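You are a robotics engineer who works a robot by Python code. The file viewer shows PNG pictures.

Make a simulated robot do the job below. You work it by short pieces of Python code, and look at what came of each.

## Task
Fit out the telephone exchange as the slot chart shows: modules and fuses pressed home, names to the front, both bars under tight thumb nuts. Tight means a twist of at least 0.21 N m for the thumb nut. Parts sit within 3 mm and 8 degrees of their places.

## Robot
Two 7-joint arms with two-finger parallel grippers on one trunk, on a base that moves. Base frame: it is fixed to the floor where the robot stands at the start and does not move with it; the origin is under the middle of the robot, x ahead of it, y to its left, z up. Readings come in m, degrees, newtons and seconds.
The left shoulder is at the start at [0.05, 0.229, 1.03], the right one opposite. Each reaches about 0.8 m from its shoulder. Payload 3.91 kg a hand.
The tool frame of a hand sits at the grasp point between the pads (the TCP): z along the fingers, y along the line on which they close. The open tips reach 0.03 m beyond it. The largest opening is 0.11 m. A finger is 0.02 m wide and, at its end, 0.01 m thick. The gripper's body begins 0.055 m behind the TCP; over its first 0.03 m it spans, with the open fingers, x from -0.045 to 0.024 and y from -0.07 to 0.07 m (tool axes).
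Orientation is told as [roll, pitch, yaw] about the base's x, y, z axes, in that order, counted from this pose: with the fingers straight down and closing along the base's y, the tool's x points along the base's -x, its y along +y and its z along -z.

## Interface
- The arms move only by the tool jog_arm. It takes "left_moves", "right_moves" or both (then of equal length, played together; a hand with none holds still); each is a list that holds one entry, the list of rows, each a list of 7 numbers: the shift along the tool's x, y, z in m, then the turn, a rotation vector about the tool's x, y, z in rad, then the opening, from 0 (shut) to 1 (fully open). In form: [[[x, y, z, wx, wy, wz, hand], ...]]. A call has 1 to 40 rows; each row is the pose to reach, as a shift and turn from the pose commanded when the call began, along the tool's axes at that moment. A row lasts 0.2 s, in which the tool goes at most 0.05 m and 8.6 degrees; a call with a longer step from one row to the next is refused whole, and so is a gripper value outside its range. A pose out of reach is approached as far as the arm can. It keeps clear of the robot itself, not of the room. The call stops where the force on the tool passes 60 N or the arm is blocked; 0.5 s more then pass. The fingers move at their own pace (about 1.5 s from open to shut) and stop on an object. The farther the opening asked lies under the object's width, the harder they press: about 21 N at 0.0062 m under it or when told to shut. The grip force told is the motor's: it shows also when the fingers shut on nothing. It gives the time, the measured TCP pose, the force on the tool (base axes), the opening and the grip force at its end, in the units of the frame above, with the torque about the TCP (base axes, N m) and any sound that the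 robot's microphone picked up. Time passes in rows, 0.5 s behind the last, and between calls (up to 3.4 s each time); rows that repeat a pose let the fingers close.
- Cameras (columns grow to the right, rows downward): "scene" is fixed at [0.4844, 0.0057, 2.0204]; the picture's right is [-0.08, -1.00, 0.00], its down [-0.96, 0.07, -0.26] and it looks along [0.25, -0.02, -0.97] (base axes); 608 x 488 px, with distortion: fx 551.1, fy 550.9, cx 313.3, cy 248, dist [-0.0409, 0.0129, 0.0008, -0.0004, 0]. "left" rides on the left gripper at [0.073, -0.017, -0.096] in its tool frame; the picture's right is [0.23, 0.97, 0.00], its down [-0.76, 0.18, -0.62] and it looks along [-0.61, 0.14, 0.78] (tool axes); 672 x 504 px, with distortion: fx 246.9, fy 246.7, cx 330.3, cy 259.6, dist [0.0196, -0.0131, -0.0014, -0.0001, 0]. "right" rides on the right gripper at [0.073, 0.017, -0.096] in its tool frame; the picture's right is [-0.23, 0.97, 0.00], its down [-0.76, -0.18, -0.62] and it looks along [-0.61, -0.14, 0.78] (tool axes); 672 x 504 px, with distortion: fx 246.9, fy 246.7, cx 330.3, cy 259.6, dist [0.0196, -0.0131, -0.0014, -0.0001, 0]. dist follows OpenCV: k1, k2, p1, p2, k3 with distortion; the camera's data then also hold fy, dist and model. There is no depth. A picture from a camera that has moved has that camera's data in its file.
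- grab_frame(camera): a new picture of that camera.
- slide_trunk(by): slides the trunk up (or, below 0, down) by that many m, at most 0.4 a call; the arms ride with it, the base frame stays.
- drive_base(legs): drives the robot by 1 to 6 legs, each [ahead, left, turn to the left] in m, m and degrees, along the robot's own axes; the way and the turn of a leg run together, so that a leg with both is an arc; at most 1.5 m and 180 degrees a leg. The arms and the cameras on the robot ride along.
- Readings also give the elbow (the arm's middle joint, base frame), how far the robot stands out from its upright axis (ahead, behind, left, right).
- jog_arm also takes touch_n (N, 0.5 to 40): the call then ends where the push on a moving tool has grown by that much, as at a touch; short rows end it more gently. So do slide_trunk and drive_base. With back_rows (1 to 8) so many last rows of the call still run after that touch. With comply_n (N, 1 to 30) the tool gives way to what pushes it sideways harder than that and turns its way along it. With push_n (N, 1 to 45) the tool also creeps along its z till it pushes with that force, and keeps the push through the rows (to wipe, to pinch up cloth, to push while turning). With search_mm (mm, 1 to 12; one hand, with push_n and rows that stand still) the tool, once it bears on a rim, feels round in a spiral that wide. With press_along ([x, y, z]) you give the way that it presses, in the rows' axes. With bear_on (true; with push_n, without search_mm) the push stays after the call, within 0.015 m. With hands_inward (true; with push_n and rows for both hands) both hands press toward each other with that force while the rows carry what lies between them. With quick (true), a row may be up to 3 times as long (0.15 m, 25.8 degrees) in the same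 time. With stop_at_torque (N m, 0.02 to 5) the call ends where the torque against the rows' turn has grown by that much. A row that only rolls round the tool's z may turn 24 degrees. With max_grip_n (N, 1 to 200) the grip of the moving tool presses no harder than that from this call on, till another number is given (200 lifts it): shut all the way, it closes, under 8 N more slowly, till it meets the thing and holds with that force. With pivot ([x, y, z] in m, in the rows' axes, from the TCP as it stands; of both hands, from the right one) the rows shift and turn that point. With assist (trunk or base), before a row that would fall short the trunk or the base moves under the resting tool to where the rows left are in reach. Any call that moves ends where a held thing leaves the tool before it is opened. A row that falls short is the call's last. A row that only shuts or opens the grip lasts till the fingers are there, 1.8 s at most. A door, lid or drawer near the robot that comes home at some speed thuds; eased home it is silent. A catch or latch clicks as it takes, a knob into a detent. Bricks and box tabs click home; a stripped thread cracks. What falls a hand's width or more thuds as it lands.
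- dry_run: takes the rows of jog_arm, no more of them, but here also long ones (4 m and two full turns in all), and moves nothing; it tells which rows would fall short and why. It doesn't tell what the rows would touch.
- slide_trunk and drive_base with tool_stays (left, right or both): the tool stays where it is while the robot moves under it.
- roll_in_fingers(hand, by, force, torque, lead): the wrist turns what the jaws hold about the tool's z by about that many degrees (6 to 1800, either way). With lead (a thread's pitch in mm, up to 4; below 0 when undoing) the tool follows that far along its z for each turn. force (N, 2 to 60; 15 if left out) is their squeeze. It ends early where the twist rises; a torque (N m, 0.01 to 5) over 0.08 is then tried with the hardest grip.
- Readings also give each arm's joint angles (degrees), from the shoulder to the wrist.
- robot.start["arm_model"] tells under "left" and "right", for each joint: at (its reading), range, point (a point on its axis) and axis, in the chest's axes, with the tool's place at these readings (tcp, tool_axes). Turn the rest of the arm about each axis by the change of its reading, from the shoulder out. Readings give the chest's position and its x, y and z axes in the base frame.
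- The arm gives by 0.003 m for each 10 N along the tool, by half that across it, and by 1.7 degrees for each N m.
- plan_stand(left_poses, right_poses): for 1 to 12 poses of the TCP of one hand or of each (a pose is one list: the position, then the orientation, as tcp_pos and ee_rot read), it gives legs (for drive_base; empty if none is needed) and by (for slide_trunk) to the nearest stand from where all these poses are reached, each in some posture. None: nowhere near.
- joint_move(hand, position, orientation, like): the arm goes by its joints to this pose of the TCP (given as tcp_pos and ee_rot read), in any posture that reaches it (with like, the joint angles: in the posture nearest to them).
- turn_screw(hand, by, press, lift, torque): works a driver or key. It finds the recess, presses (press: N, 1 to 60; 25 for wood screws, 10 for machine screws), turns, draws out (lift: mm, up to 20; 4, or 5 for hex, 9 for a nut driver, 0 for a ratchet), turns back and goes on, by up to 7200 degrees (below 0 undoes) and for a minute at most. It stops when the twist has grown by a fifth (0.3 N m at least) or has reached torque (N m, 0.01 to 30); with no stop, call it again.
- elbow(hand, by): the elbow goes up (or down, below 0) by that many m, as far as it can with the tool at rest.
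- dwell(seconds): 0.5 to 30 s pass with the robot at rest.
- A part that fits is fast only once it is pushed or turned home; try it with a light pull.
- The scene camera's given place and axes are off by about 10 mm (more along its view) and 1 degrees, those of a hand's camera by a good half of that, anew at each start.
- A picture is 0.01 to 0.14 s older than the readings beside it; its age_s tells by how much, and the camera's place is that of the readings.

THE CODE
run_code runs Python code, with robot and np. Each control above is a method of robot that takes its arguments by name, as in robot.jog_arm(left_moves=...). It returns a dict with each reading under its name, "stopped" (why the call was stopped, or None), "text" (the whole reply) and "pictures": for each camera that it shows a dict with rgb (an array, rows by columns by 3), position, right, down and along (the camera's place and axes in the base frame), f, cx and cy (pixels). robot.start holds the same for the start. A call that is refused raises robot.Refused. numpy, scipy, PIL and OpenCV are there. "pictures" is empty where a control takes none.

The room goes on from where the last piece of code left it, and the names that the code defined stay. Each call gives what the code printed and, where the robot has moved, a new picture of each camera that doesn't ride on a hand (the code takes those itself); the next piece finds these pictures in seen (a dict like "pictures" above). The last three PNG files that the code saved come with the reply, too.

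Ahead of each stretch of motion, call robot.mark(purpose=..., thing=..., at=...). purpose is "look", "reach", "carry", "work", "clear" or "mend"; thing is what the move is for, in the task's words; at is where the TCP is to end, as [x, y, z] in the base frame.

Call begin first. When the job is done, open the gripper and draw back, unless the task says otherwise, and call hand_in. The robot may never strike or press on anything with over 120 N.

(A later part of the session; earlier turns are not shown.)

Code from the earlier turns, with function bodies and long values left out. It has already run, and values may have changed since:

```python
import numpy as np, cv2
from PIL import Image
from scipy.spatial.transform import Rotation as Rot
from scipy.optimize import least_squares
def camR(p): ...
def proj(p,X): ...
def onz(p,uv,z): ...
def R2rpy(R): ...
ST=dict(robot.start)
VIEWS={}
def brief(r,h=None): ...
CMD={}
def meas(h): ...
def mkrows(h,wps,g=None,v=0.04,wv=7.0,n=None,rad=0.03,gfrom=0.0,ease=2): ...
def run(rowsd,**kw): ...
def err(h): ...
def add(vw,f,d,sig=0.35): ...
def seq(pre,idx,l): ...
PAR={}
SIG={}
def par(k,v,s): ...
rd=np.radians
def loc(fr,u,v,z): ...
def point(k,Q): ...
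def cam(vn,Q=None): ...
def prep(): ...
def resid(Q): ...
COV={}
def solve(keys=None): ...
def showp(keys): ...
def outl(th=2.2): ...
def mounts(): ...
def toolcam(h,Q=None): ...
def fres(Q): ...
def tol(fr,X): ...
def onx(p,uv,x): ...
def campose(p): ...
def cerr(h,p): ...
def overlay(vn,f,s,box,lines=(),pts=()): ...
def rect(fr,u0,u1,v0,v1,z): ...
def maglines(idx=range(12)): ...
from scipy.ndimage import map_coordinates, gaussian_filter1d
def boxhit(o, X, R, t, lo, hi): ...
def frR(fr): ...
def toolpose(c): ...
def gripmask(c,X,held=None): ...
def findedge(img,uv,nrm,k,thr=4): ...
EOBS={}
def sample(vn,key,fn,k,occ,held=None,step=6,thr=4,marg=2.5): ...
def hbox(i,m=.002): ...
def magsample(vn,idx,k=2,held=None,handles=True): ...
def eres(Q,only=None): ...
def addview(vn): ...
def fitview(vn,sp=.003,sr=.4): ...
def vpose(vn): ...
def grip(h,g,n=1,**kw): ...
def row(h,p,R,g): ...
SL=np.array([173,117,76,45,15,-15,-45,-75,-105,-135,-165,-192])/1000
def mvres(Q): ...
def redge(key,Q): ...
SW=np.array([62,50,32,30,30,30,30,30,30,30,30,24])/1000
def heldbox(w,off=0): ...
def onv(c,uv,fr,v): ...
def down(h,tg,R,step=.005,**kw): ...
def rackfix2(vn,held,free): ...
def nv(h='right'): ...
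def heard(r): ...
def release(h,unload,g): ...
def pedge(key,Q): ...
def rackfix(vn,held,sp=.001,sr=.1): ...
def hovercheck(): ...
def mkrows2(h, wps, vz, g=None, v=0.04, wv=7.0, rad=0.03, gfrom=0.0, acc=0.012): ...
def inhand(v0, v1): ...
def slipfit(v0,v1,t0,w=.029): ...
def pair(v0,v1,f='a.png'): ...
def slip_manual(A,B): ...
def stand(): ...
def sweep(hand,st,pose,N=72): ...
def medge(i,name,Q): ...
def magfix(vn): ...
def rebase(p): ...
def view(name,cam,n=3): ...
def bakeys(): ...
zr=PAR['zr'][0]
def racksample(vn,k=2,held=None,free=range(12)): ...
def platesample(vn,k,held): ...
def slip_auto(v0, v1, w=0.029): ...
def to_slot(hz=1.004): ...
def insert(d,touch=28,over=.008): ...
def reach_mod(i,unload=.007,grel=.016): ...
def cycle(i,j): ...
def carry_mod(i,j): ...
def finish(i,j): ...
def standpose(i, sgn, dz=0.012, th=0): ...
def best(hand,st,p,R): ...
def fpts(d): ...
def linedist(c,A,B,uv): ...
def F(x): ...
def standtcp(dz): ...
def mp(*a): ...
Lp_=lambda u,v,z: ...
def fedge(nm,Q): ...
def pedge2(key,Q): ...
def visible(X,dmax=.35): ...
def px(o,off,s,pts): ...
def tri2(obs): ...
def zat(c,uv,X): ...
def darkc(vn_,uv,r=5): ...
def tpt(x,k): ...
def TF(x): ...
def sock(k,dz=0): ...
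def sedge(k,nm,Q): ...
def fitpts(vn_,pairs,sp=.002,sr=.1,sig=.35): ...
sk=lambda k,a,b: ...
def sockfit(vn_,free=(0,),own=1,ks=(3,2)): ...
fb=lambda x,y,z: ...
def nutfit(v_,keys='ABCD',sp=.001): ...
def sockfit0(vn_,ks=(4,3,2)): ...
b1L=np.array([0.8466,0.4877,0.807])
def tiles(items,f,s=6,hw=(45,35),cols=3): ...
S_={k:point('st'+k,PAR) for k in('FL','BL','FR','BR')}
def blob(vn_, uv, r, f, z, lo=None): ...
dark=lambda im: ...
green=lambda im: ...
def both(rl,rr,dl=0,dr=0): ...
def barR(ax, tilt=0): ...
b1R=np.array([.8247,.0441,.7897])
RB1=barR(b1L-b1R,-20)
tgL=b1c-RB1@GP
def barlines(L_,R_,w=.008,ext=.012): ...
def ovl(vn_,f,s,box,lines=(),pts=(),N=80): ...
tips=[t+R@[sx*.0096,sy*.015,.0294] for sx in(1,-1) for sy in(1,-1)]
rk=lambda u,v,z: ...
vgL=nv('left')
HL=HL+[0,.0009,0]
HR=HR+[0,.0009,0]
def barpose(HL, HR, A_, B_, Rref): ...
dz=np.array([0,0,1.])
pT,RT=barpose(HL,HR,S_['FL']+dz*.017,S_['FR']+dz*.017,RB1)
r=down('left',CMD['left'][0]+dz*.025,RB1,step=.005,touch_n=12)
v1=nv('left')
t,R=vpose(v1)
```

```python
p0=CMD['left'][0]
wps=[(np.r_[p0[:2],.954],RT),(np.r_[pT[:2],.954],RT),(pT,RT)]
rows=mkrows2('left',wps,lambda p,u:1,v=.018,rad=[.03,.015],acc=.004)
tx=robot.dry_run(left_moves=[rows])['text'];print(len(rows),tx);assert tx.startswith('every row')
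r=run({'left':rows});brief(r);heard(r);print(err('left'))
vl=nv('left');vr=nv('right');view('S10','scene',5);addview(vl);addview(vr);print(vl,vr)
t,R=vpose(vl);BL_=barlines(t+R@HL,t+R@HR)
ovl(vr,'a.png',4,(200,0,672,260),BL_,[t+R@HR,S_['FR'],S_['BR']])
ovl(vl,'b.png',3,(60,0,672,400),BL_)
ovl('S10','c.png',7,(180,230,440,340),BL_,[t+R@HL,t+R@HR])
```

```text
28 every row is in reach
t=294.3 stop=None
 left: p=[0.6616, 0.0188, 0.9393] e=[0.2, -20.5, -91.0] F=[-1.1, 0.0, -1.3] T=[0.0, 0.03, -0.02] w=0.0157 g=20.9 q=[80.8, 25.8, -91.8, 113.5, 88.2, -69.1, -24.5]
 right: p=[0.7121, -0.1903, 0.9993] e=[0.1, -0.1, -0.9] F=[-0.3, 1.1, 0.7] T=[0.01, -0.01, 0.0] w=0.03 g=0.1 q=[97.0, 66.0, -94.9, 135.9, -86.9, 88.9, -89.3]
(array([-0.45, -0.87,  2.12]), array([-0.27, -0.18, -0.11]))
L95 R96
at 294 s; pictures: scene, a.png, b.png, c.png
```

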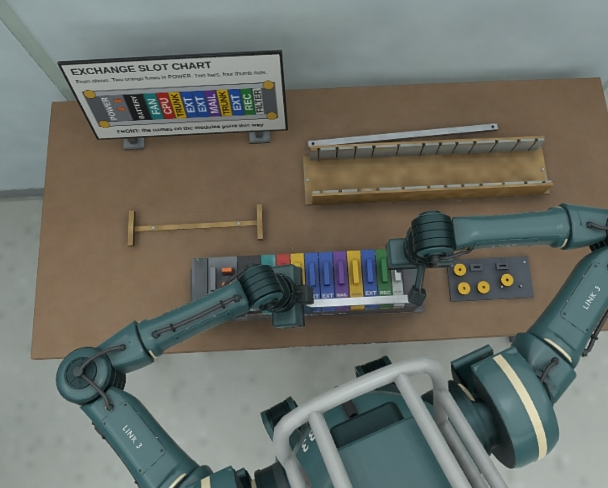

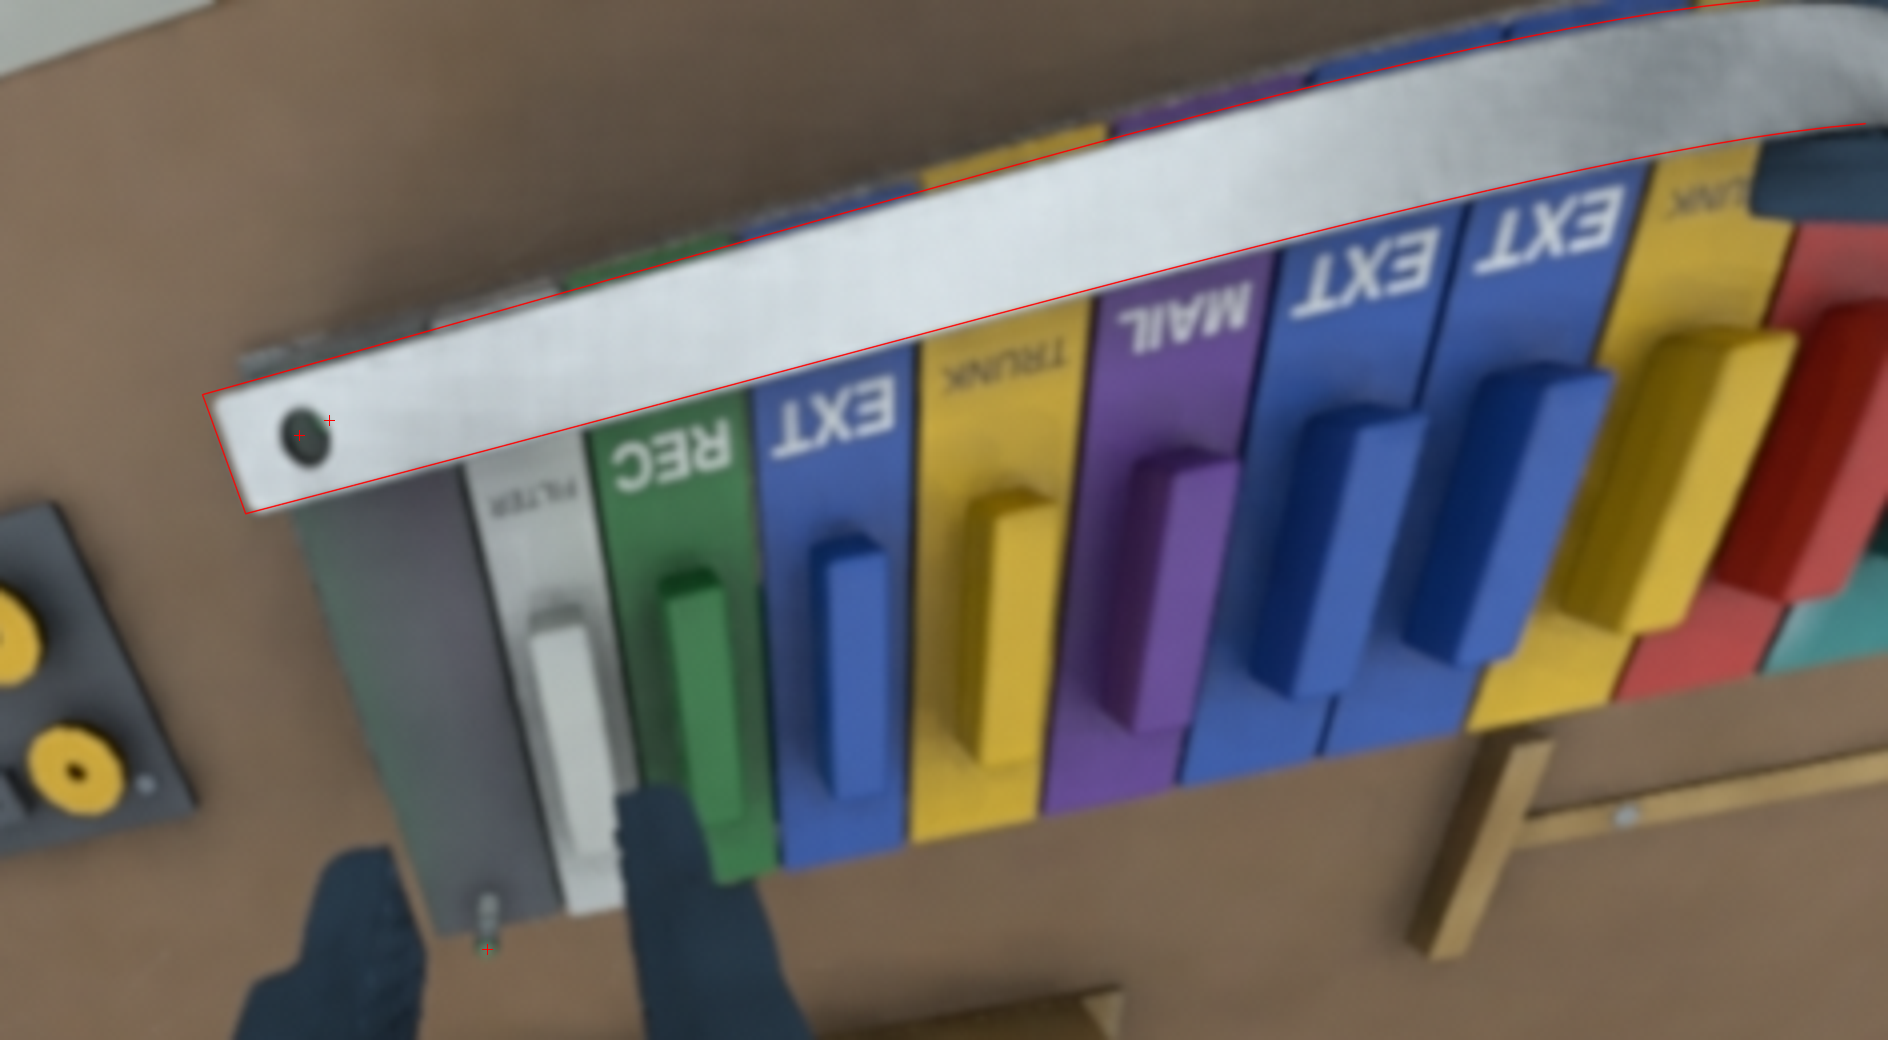

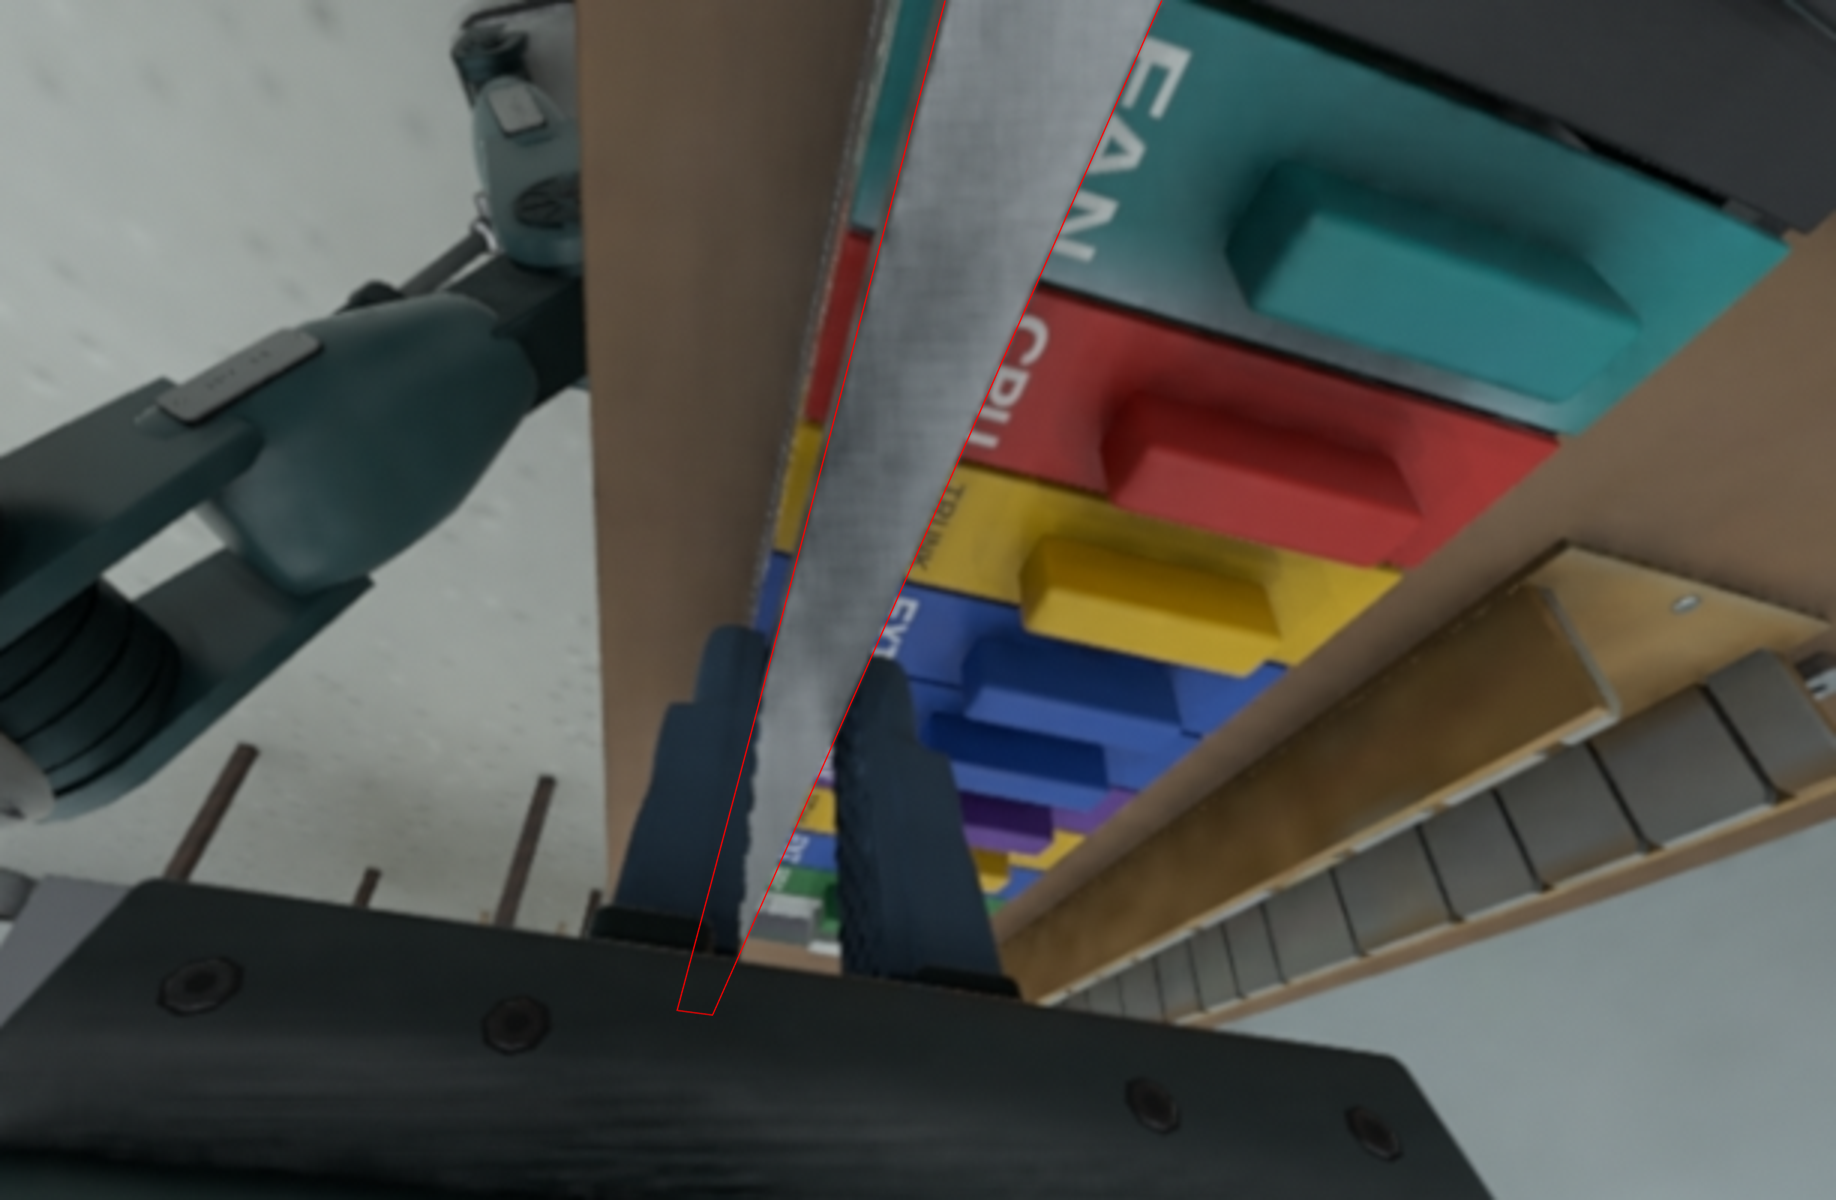

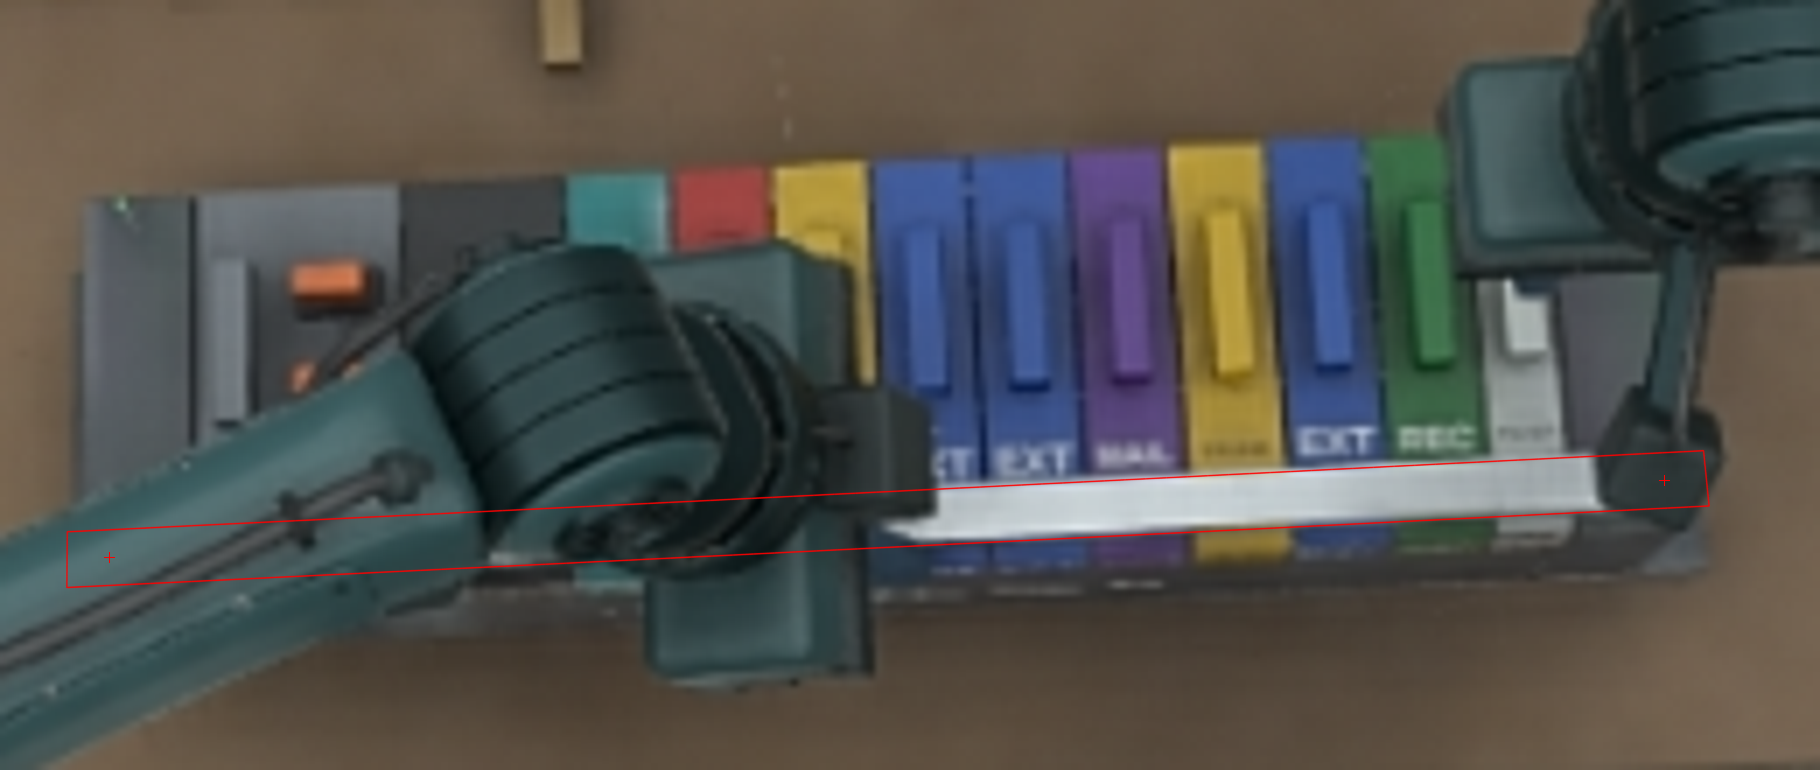

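```python
par('bar',np.array([-.054,-.054,0,.921,.921]),np.array([.01,.01,.01,.002,.002]))
par('pu',np.zeros(12),np.full(12,.0004));par('bw',np.array([.016]),np.array([.0003]));par('pl',np.array([.0622]),np.array([.0003]))
def bpt(Q,v,du=0,dzz=0):
    b=Q['bar'];s=v/.444+.5;return loc(Q['rack'],b[1]+(b[0]-b[1])*s+du,b[2]+v,b[4]+(b[3]-b[4])*s+dzz)
def bedge(key,Q): return bpt(Q,key[2],key[1]*Q['bw'][0]/2),bpt(Q,key[3],key[1]*Q['bw'][0]/2)
def pedge3(key,Q):
    z=Q['zr'][0]+.0027;j=key[1];S=SL[j];u=Q['pu'][j]
    if key[0]=='qE': E=((u+key[2]*Q['pl'][0],S-SW[j]/2+.002,z),(u+key[2]*Q['pl'][0],S+SW[j]/2-.002,z))
    return loc(Q['rack'],*E[0]),loc(Q['rack'],*E[1])
def gapline(vn_,key,k,occ,held):
    # dark line between two plates: centre of the darkest spot across it
    c=cam(vn_);fn=lambda Q,key=key:(loc(Q['rack'],key[2],SL[key[1]]-SW[key[1]]/2,.8803),loc(Q['rack'],key[3],SL[key[1]]-SW[key[1]]/2,.8803))
    A_,B_=fn(PAR);EOBS.pop((vn_,key),None);t_=np.linspace(.1,.9,4);X=A_+t_[:,None]*(B_-A_);Xc=(X-c['position'])@camR(c)
    if Xc[:,2].min()<.03: return
    uv=proj(c,X);d=proj(c,X+(B_-A_)*.01)-uv;d/=np.linalg.norm(d,axis=1)[:,None];nr=np.c_[-d[:,1],d[:,0]]
    ok=(uv[:,0]>8)&(uv[:,0]<663)&(uv[:,1]>8)&(uv[:,1]<495)&(np.hypot(Xc[:,0],Xc[:,1])/Xc[:,2]<1.4)&~gripmask(c,X,held)
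    for bx in occ: ok&=~boxhit(c['position'],X,*bx)
    if not ok.any(): return
    im=c['rgb'].astype(float);ss=np.arange(-k-2.5,k+2.51,.25);offs=[]
    for u_,n_ in zip(uv[ok],nr[ok]):
        q=u_+ss[:,None]*n_;g=np.log(8+sum(map_coordinates(im[...,ch],[q[:,1],q[:,0]],order=1)*w for ch,w in enumerate((.3,.59,.11))))
        g=gaussian_filter1d(g,2);sc=np.minimum(g[:-16],g[16:])-g[8:-8];sc=(g[:-16]+g[16:])/2-g[8:-8];i=sc.argmax()
        offs.append(ss[8+i] if sc[i]>.08 and 0<i<len(sc)-1 else np.nan)
    off=np.array(offs);g=~np.isnan(off)
    if g.any(): EOBS[(vn_,key)]=(fn,t_[ok][g],(uv[ok]+off[:,None]*nr[ok])[g],nr[ok][g],.45*np.sqrt(g.sum()))
BARS=[]
def rackocc(withbar=True):
    occ=[(*frR(PAR['rack']),[-.015,SL[i]-.008+(.018 if i==0 else 0),zr+.003],[.041,SL[i]+.008+(.018 if i==0 else 0),zr+.022]) for i in range(12)]
    for b in BARS+([PAR['bar']] if withbar else []):
        occ.append((*frR(PAR['rack']),[min(b[:2])-.0095,-.24,min(b[3:])-.009],[max(b[:2])+.0095,.24,max(b[3:])+.001]))
    return occ
def handocc(hh):
    t,R=meas(hh);w=ST[hh+'_width']/2
    return [(R,t,[-.016,-w-.02,-.06],[.016,w+.02,.036]),(R,t,[-.05,-.065,-.3],[.035,.065,-.05]),(R,t,[0,-.045,-.13],[.1,.045,-.07])]
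def racks2(vn_,k,withbar=True,other=[]):
    addview(vn_);occ=rackocc(withbar)+other
    for j in range(12):
        for sg in(-1,1):
            key=('qE',j,sg)
            if j>=2: sample(vn_,key,lambda Q,key=key:pedge3(key,Q),k,occ,None,step=12)
        if j<11:
            for rg in((-.058,-.04),(-.036,-.018),(.042,.058)): gapline(vn_,('gap',j)+rg,k,occ,None)
def bars2(vn_,k,other=[],sides=(-1,1)):
    c=cam(vn_);vs_=np.linspace(-.23,.23,24)
    for a,b in zip(vs_[:-1],vs_[1:]):
        for sg in sides:
            key=('bE',sg,a,b);Xm=bpt(PAR,(a+b)/2);Xc=(Xm-c['position'])@camR(c)
            if Xc[2]>.03 and np.hypot(*Xc[:2])/Xc[2]<1.3: sample(vn_,key,lambda Q,key=key:bedge(key,Q),k,other,None,step=10,marg=1)
def jointfit(views,pts,keys,pri):
    sz=[len(PAR[k]) for k in keys];ix=np.r_[0,np.cumsum(sz)]
    def un(x):
        Q=dict(PAR);Q.update({k:x[ix[i]:ix[i+1]]*1e-3 for i,k in enumerate(keys)});return Q
    m=np.concatenate([pri.get(k,SIG[k])[0] for k in keys]);s=np.concatenate([pri.get(k,SIG[k])[1] for k in keys])
    def F(x):
        Q=un(x);return np.concatenate([eres(Q,v_) for v_ in views]+[(proj(cam(v_,Q),fn(Q))[0]-uv)/sg for v_,fn,uv,sg in pts]+[(x*1e-3-m)/s])
    so=least_squares(F,np.concatenate([PAR[k] for k in keys])*1e3,loss='soft_l1',max_nfev=25)
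    PAR.update({k:v.copy() for k,v in un(so.x).items() if k in keys});sd=np.sqrt(np.diag(np.linalg.inv(so.jac.T@so.jac)))
    for i,k in enumerate(keys): COV[k]=sd[ix[i]:ix[i+1]]
    return np.sqrt(np.mean(so.fun**2)),len(so.fun)
def setbar(hh,vn_):
    t,R=vpose(vn_);a=tol(PAR['rack'],t+R@HL)[0];b=tol(PAR['rack'],t+R@HR)[0];m=np.array([a[0],b[0],(a[1]+b[1])/2,a[2],b[2]]);PAR['bar']=m.copy();return m
m=setbar('left',vl);print(m*1000)
uvFR=blob('R91',proj(cam('R91'),S_['FR'])[0],.007,green,.902)[2];print(uvFR,proj(cam('R91'),S_['FR'])[0])
vp=lambda a,b:(np.zeros(6),np.array([a]*3+[rd(b)]*3))
for k in(4,3,2):
    racks2('R91',k,False);racks2(vr,k,True,handocc('left'));racks2(vl,k,True);bars2(vr,k,handocc('left'));bars2(vl,k)
    uvH=blob(vr,proj(cam(vr),bpt(PAR,-.222))[0],.007,dark,PAR['bar'][4])[2]
    pts=[('R91',lambda Q:point('stFR',Q),uvFR,.25),(vr,lambda Q:bpt(Q,-.222),uvH,.15)]
    print(jointfit(['R91',vr,vl],pts,['bar','pu','bw','pl','v_R91','v_'+vr,'v_'+vl],{'bar':(m,np.array([.003,.003,.003,.0015,.0015])),'v_R91':vp(.001,.12),'v_'+vr:vp(.001,.12),'v_'+vl:vp(.002,.3)}))
    print(np.round(PAR['bar']*1000,2),np.round(COV['bar'],2))
for k in('pu','bw','pl','v_R91','v_'+vr,'v_'+vl): print(k,np.round(PAR[k]*1000,2))
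print(proj(cam('R91'),S_['FR'])[0]-uvFR,(onz(cam('R91'),uvFR,.902)-S_['FR'])*1000)
def showfit(vn_,f,s,box):
    ovl(vn_,f,s,box,[e[0](PAR) for k,e in EOBS.items() if k[0]==vn_],[bpt(PAR,-.222),bpt(PAR,.222)]+list(S_.values()),N=6)
showfit(vr,'a.png',4,(200,0,672,260));showfit(vl,'b.png',4,(250,0,672,350))
```

```text
[-53.9301 -54.7561  -0.9641 919.9846 922.0742]
[281.5398 104.3696] [282.0945 105.0926]
(np.float64(1.1020886707146502), 322)
[-51.26 -54.22  -0.44 919.28 921.94] [0.6  0.49 0.42 1.15 1.39]
(np.float64(1.1024302335314513), 330)
[-51.53 -54.27  -0.62 919.4  921.74] [0.54 0.36 0.4  1.11 1.39]
(np.float64(0.8409881791348628), 319)
[-51.57 -53.87  -0.58 918.74 921.58] [0.49 0.33 0.41 1.2  1.43]
pu [-0.   -0.    0.36  0.08  0.09 -0.39 -0.46 -0.16 -0.53  0.44 -1.12  0.72]
bw [15.75]
pl [62.11]
v_R91 [ 0.48 -0.01 -0.29 -0.82 -0.06 -0.1 ]
v_R96 [ 0.37 -0.18 -0.16 -0.23  0.14 -3.38]
v_L95 [ 1.79 -0.38 -1.21  3.79 -4.37  2.36]
[ 0.3529 -0.0932] [-0.0163 -0.2227  0.1259]
at 294 s; pictures: a.png, b.png
```

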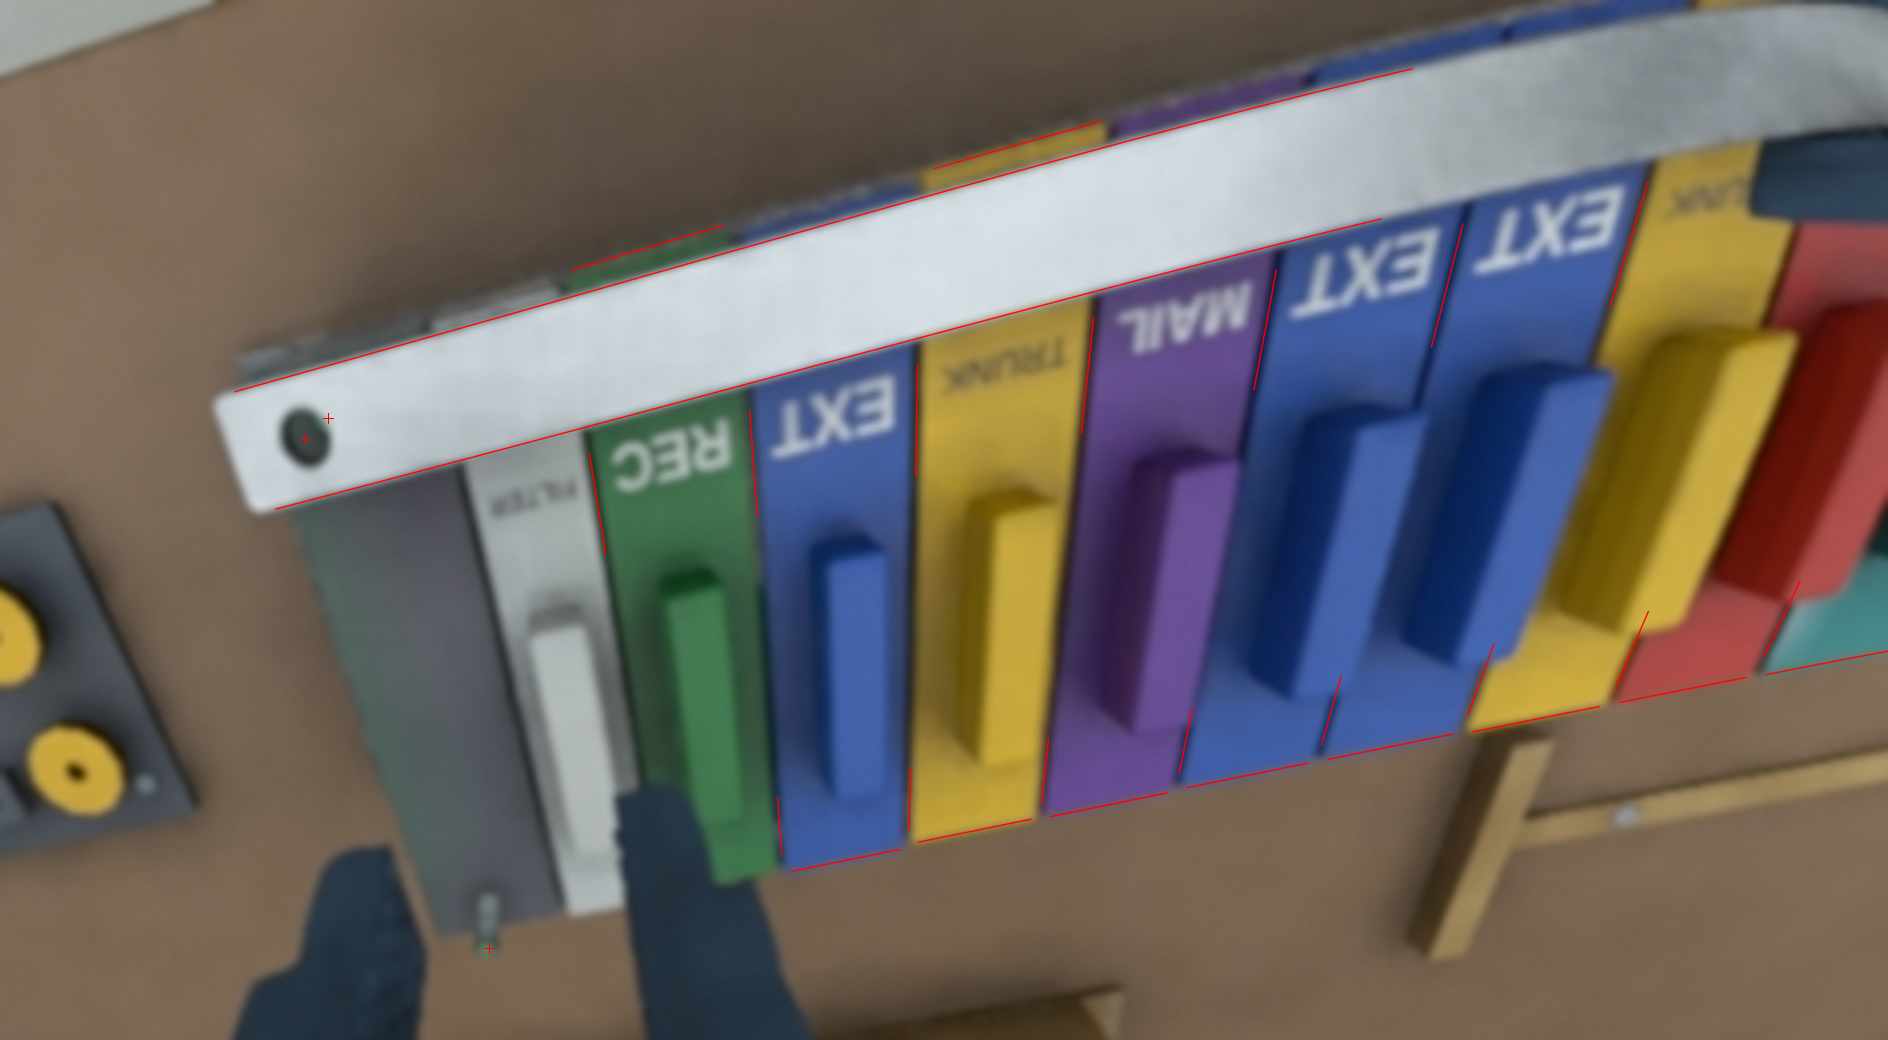

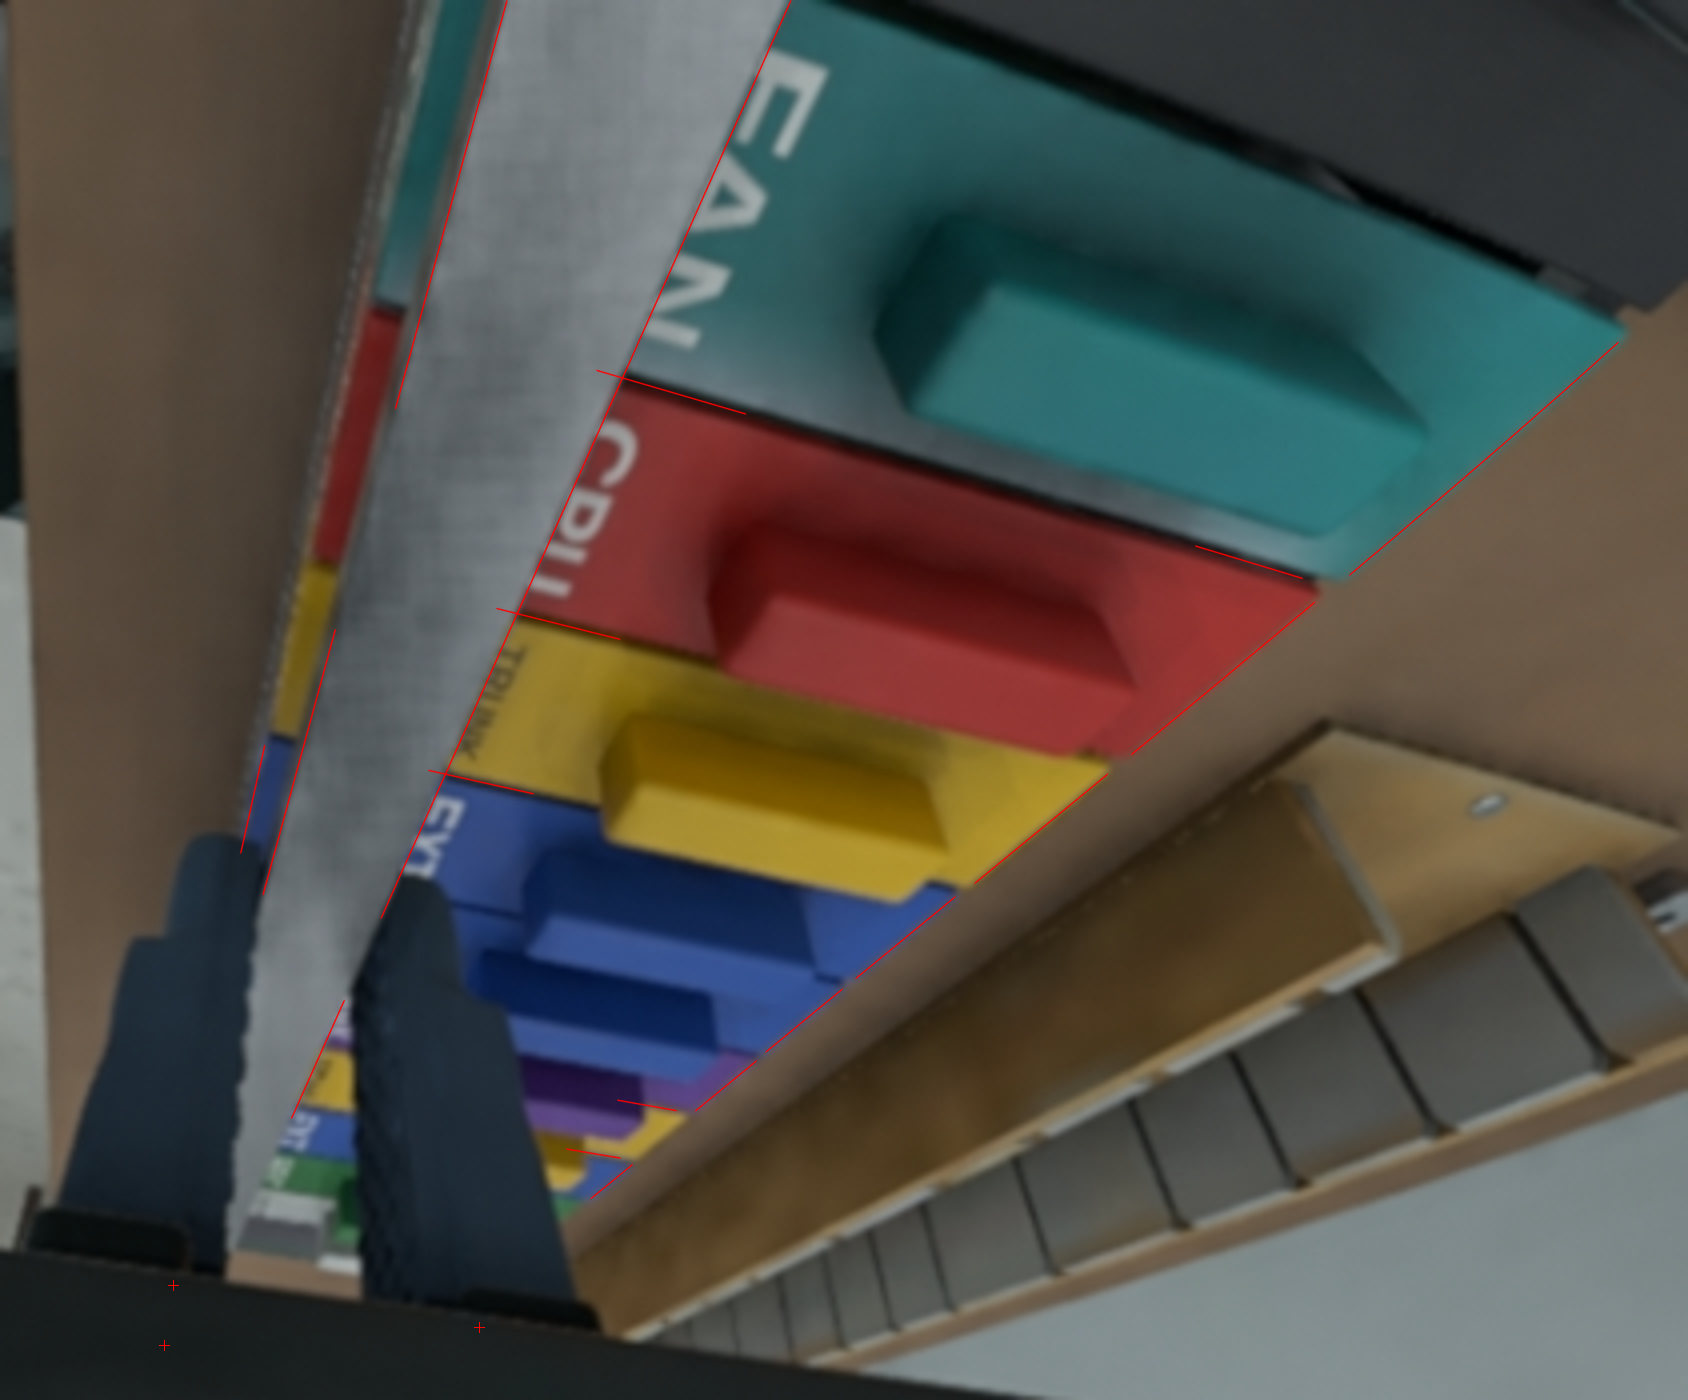

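```python
def shift(v0,v1,box):
    a=cv2.cvtColor(VIEWS[v0]['rgb'],cv2.COLOR_RGB2GRAY).astype(np.float32)[box[1]:box[3],box[0]:box[2]];b=cv2.cvtColor(VIEWS[v1]['rgb'],cv2.COLOR_RGB2GRAY).astype(np.float32)[box[1]:box[3],box[0]:box[2]]
    W=np.eye(2,3,dtype=np.float32);cv2.findTransformECC(a,b,W,cv2.MOTION_TRANSLATION,(3,50,1e-5),None,1);return W[:,2]
for bx in[(70,120,255,235),(380,130,480,220),(520,90,660,190),(540,180,670,250)]: print(shift('R91',vr,bx))
save={k:PAR[k].copy() for k in('bar','pu','bw','pl','v_R91','v_'+vr,'v_'+vl)}
# right camera alone, one pose for both pictures
for key in [k for k in EOBS if k[0]==vr and k[1][0]!='bE']: print(key[1],end=' ')
print()
print(jointfit(['R91',vr],pts,['bar','pu','bw','pl','v_R91','v_'+vr],{'bar':(m,np.array([.005,.005,.003,.001,.001])),'v_R91':vp(.001,.12),'v_'+vr:vp(.001,.12)}))
for k in('bar','pu','bw','pl','v_R91','v_'+vr): print(k,np.round(PAR[k]*1000,2),np.round(COV[k],2))
print(jointfit([vl],[],['bar','v_'+vl],{'bar':(m,np.array([.005,.005,.003,.001,.001])),'v_'+vl:vp(.002,.3)}))
for k in('bar','v_'+vl): print(k,np.round(PAR[k]*1000,2),np.round(COV[k],2))
for v_ in(vr,vl):
  for key in [k for k in EOBS if k[0]==v_ and k[1][0]=='bE']:
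    e=EOBS[key];A_,B_=e[0](PAR);X=A_+e[1][:,None]*(B_-A_);print(v_,key[1][1],round(key[1][2],2),np.round(((proj(cam(v_),X)-e[2])*e[3]).sum(1).mean(),2),end=' | ')
```

```text
[-0.1276 -0.0496]
[-0.204  -0.2686]
[ 0.2144 -1.1579]
[ 0.2858 -0.7132]
('qE', 2, 1) ('gap', 2, 0.042, 0.058) ('qE', 3, 1) ('gap', 3, 0.042, 0.058) ('qE', 4, 1) ('gap', 4, -0.036, -0.018) ('gap', 4, 0.042, 0.058) ('qE', 5, 1) ('gap', 5, -0.036, -0.018) ('gap', 5, 0.042, 0.058) ('qE', 6, 1) ('gap', 6, -0.036, -0.018) ('gap', 6, 0.042, 0.058) ('qE', 7, 1) ('gap', 7, -0.036, -0.018) ('gap', 7, 0.042, 0.058) ('qE', 8, -1) ('qE', 8, 1) ('gap', 8, -0.036, -0.018) ('gap', 8, 0.042, 0.058) ('qE', 9, 1) ('gap', 9, -0.036, -0.018) ('gap', 9, 0.042, 0.058) ('qE', 10, -1) ('gap', 10, -0.036, -0.018) 
(np.float64(0.7943840890616585), 246)
bar [-52.   -53.8   -0.6  919.96 921.9 ] [0.56 0.32 0.35 0.99 1.  ]
pu [ 0.   -0.    0.02  0.26  0.27 -0.31 -0.5  -0.19 -0.55  0.42 -1.13  0.7 ] [0.4  0.4  0.3  0.34 0.36 0.3  0.23 0.21 0.21 0.21 0.23 0.24]
bw [15.74] [0.11]
pl [62.09] [0.1]
v_R91 [ 0.5   0.   -0.32 -0.82  0.02  0.06] [0.23 0.22 0.4  1.68 1.71 1.05]
v_R96 [ 0.44 -0.21 -0.07 -0.3   0.26 -2.65] [0.36 0.25 0.44 1.63 1.88 1.5 ]
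(np.float64(0.9022908083755401), 78)
bar [-50.86 -54.09  -1.05 918.8  921.63] [0.72 0.65 3.   0.99 1.06]
v_L95 [ 2.11 -0.17 -1.07  1.22 -1.42  0.12] [0.33 0.33 0.5  2.82 4.2  2.74]
R96 -1 -0.23 -0.54 | R96 1 -0.23 -0.63 | R96 -1 -0.21 -0.59 | R96 1 -0.21 -0.34 | R96 -1 -0.19 -0.48 | R96 1 -0.19 -0.15 | R96 -1 -0.17 -0.13 | R96 1 -0.17 -0.32 | R96 -1 -0.15 -0.03 | R96 1 -0.15 -0.24 | R96 -1 -0.13 -0.21 | R96 1 -0.13 0.18 | R96 -1 -0.11 0.23 | R96 1 -0.11 0.02 | R96 -1 -0.09 0.42 | R96 1 -0.09 0.17 | L95 1 -0.05 -0.04 | L95 1 -0.03 -0.44 | L95 -1 0.01 -0.01 | L95 1 0.01 -0.01 | L95 -1 0.03 -0.03 | L95 1 0.03 0.7 | L95 1 0.05 0.07 | L95 -1 0.07 -0.22 | L95 1 0.07 0.28 | L95 -1 0.09 0.02 | L95 1 0.09 -0.41 |
at 294 s; pictures: none, as the robot has not moved
```

```python
PAR.update({k:v.copy() for k,v in save.items()})
def barmove(hh,tgt,gain=1.):
    # command change that takes the fitted bar to tgt=[uL,uR,v,zL,zR]
    Q=dict(PAR);Q['bar']=PAR['bar']+(np.array(tgt)-PAR['bar'])*gain
    a0,b0,a1,b1_=bpt(PAR,.222),bpt(PAR,-.222),bpt(Q,.222),bpt(Q,-.222)
    d0=(a0-b0)/np.linalg.norm(a0-b0);d1=(a1-b1_)/np.linalg.norm(a1-b1_);Rd=Rot.from_rotvec(np.cross(d0,d1)).as_matrix()
    p,R=CMD[hh];m0=(a0+b0)/2;m1=(a1+b1_)/2
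    return m1+Rd@(p-m0),Rd@R,Q['bar']
def barfit(hh,obs,m,end,zs=.0012):
    vl_=nv(hh);vr_=nv(obs);addview(vl_);addview(vr_);PAR['bar']=np.array(m).copy()
    PAR['v_'+vl_]=LASTV[hh].copy();PAR['v_'+vr_]=LASTV[obs].copy()
    for k in(5,3,2):
        racks2(vr_,k,True,handocc(hh));racks2(vl_,k,True);bars2(vr_,k,handocc(hh));bars2(vl_,k)
        Xh=bpt(PAR,.222*end);uvH=blob(vr_,proj(cam(vr_),Xh)[0],.007,lambda im:-im[...,0]-im[...,2],Xh[2])[2]
        pts=[(vr_,lambda Q:bpt(Q,.222*end),uvH,.2)]
        o=jointfit([vr_,vl_],pts,['bar','v_'+vr_,'v_'+vl_],{'bar':(np.array(m),np.array([.003,.003,.003,zs,zs])),'v_'+vr_:(LASTV[obs]*.7,vp(.001,.15)[1]),'v_'+vl_:(LASTV[hh]*.7,vp(.0015,.2)[1])})
    print(vl_,vr_,o,'bar',np.round(PAR['bar']*1000,2),np.round(COV['bar'],2),np.round(PAR['v_'+vl_]*1000,1),np.round(PAR['v_'+vr_]*1000,1))
    return vl_,vr_
LASTV={'left':PAR['v_'+vl].copy(),'right':PAR['v_'+vr].copy()}
TB=np.array([-.0537,-.054,-.0002,.9145,.914])
p1,R1,m1=barmove('left',TB);print((p1-CMD['left'][0])*1000)
rows=mkrows('left',[(p1,R1)],n=2,ease=0)
r=run({'left':rows});brief(r,'left');print(err('left'))
vl,vr=barfit('left','right',m1,-1,.002)
showfit(vr,'a.png',4,(200,0,672,260));tiles([(vr,bpt(PAR,-.222))],'b.png',s=20,hw=(25,20),cols=1)
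```

```text
[-1.1578  0.2609 -5.8564]
t=295.0 stop=None
 left: p=[0.6613, 0.0206, 0.9326] e=[0.3, -19.9, -90.6] F=[-0.2, -0.1, -2.3] T=[-0.01, -0.01, 0.0] w=0.0157 g=20.5 q=[80.3, 25.9, -92.5, 113.7, 86.9, -68.9, -23.8]
(array([0.41, 0.67, 1.28]), array([-0.1 , -0.28,  0.07]))
L97 R98 (np.float64(0.8063057066082598), 192) bar [-54.87 -53.04   1.34 918.19 913.47] [0.46 0.41 0.32 1.02 1.11] [ 1.6 -0.7 -2.2 -1.2 -7.5 -3.8] [ 0.5 -0.2 -0.  -0.5  0.8 -1.3]
R98 (256, 87, 306, 127)
at 295 s; pictures: scene, a.png, b.png
```

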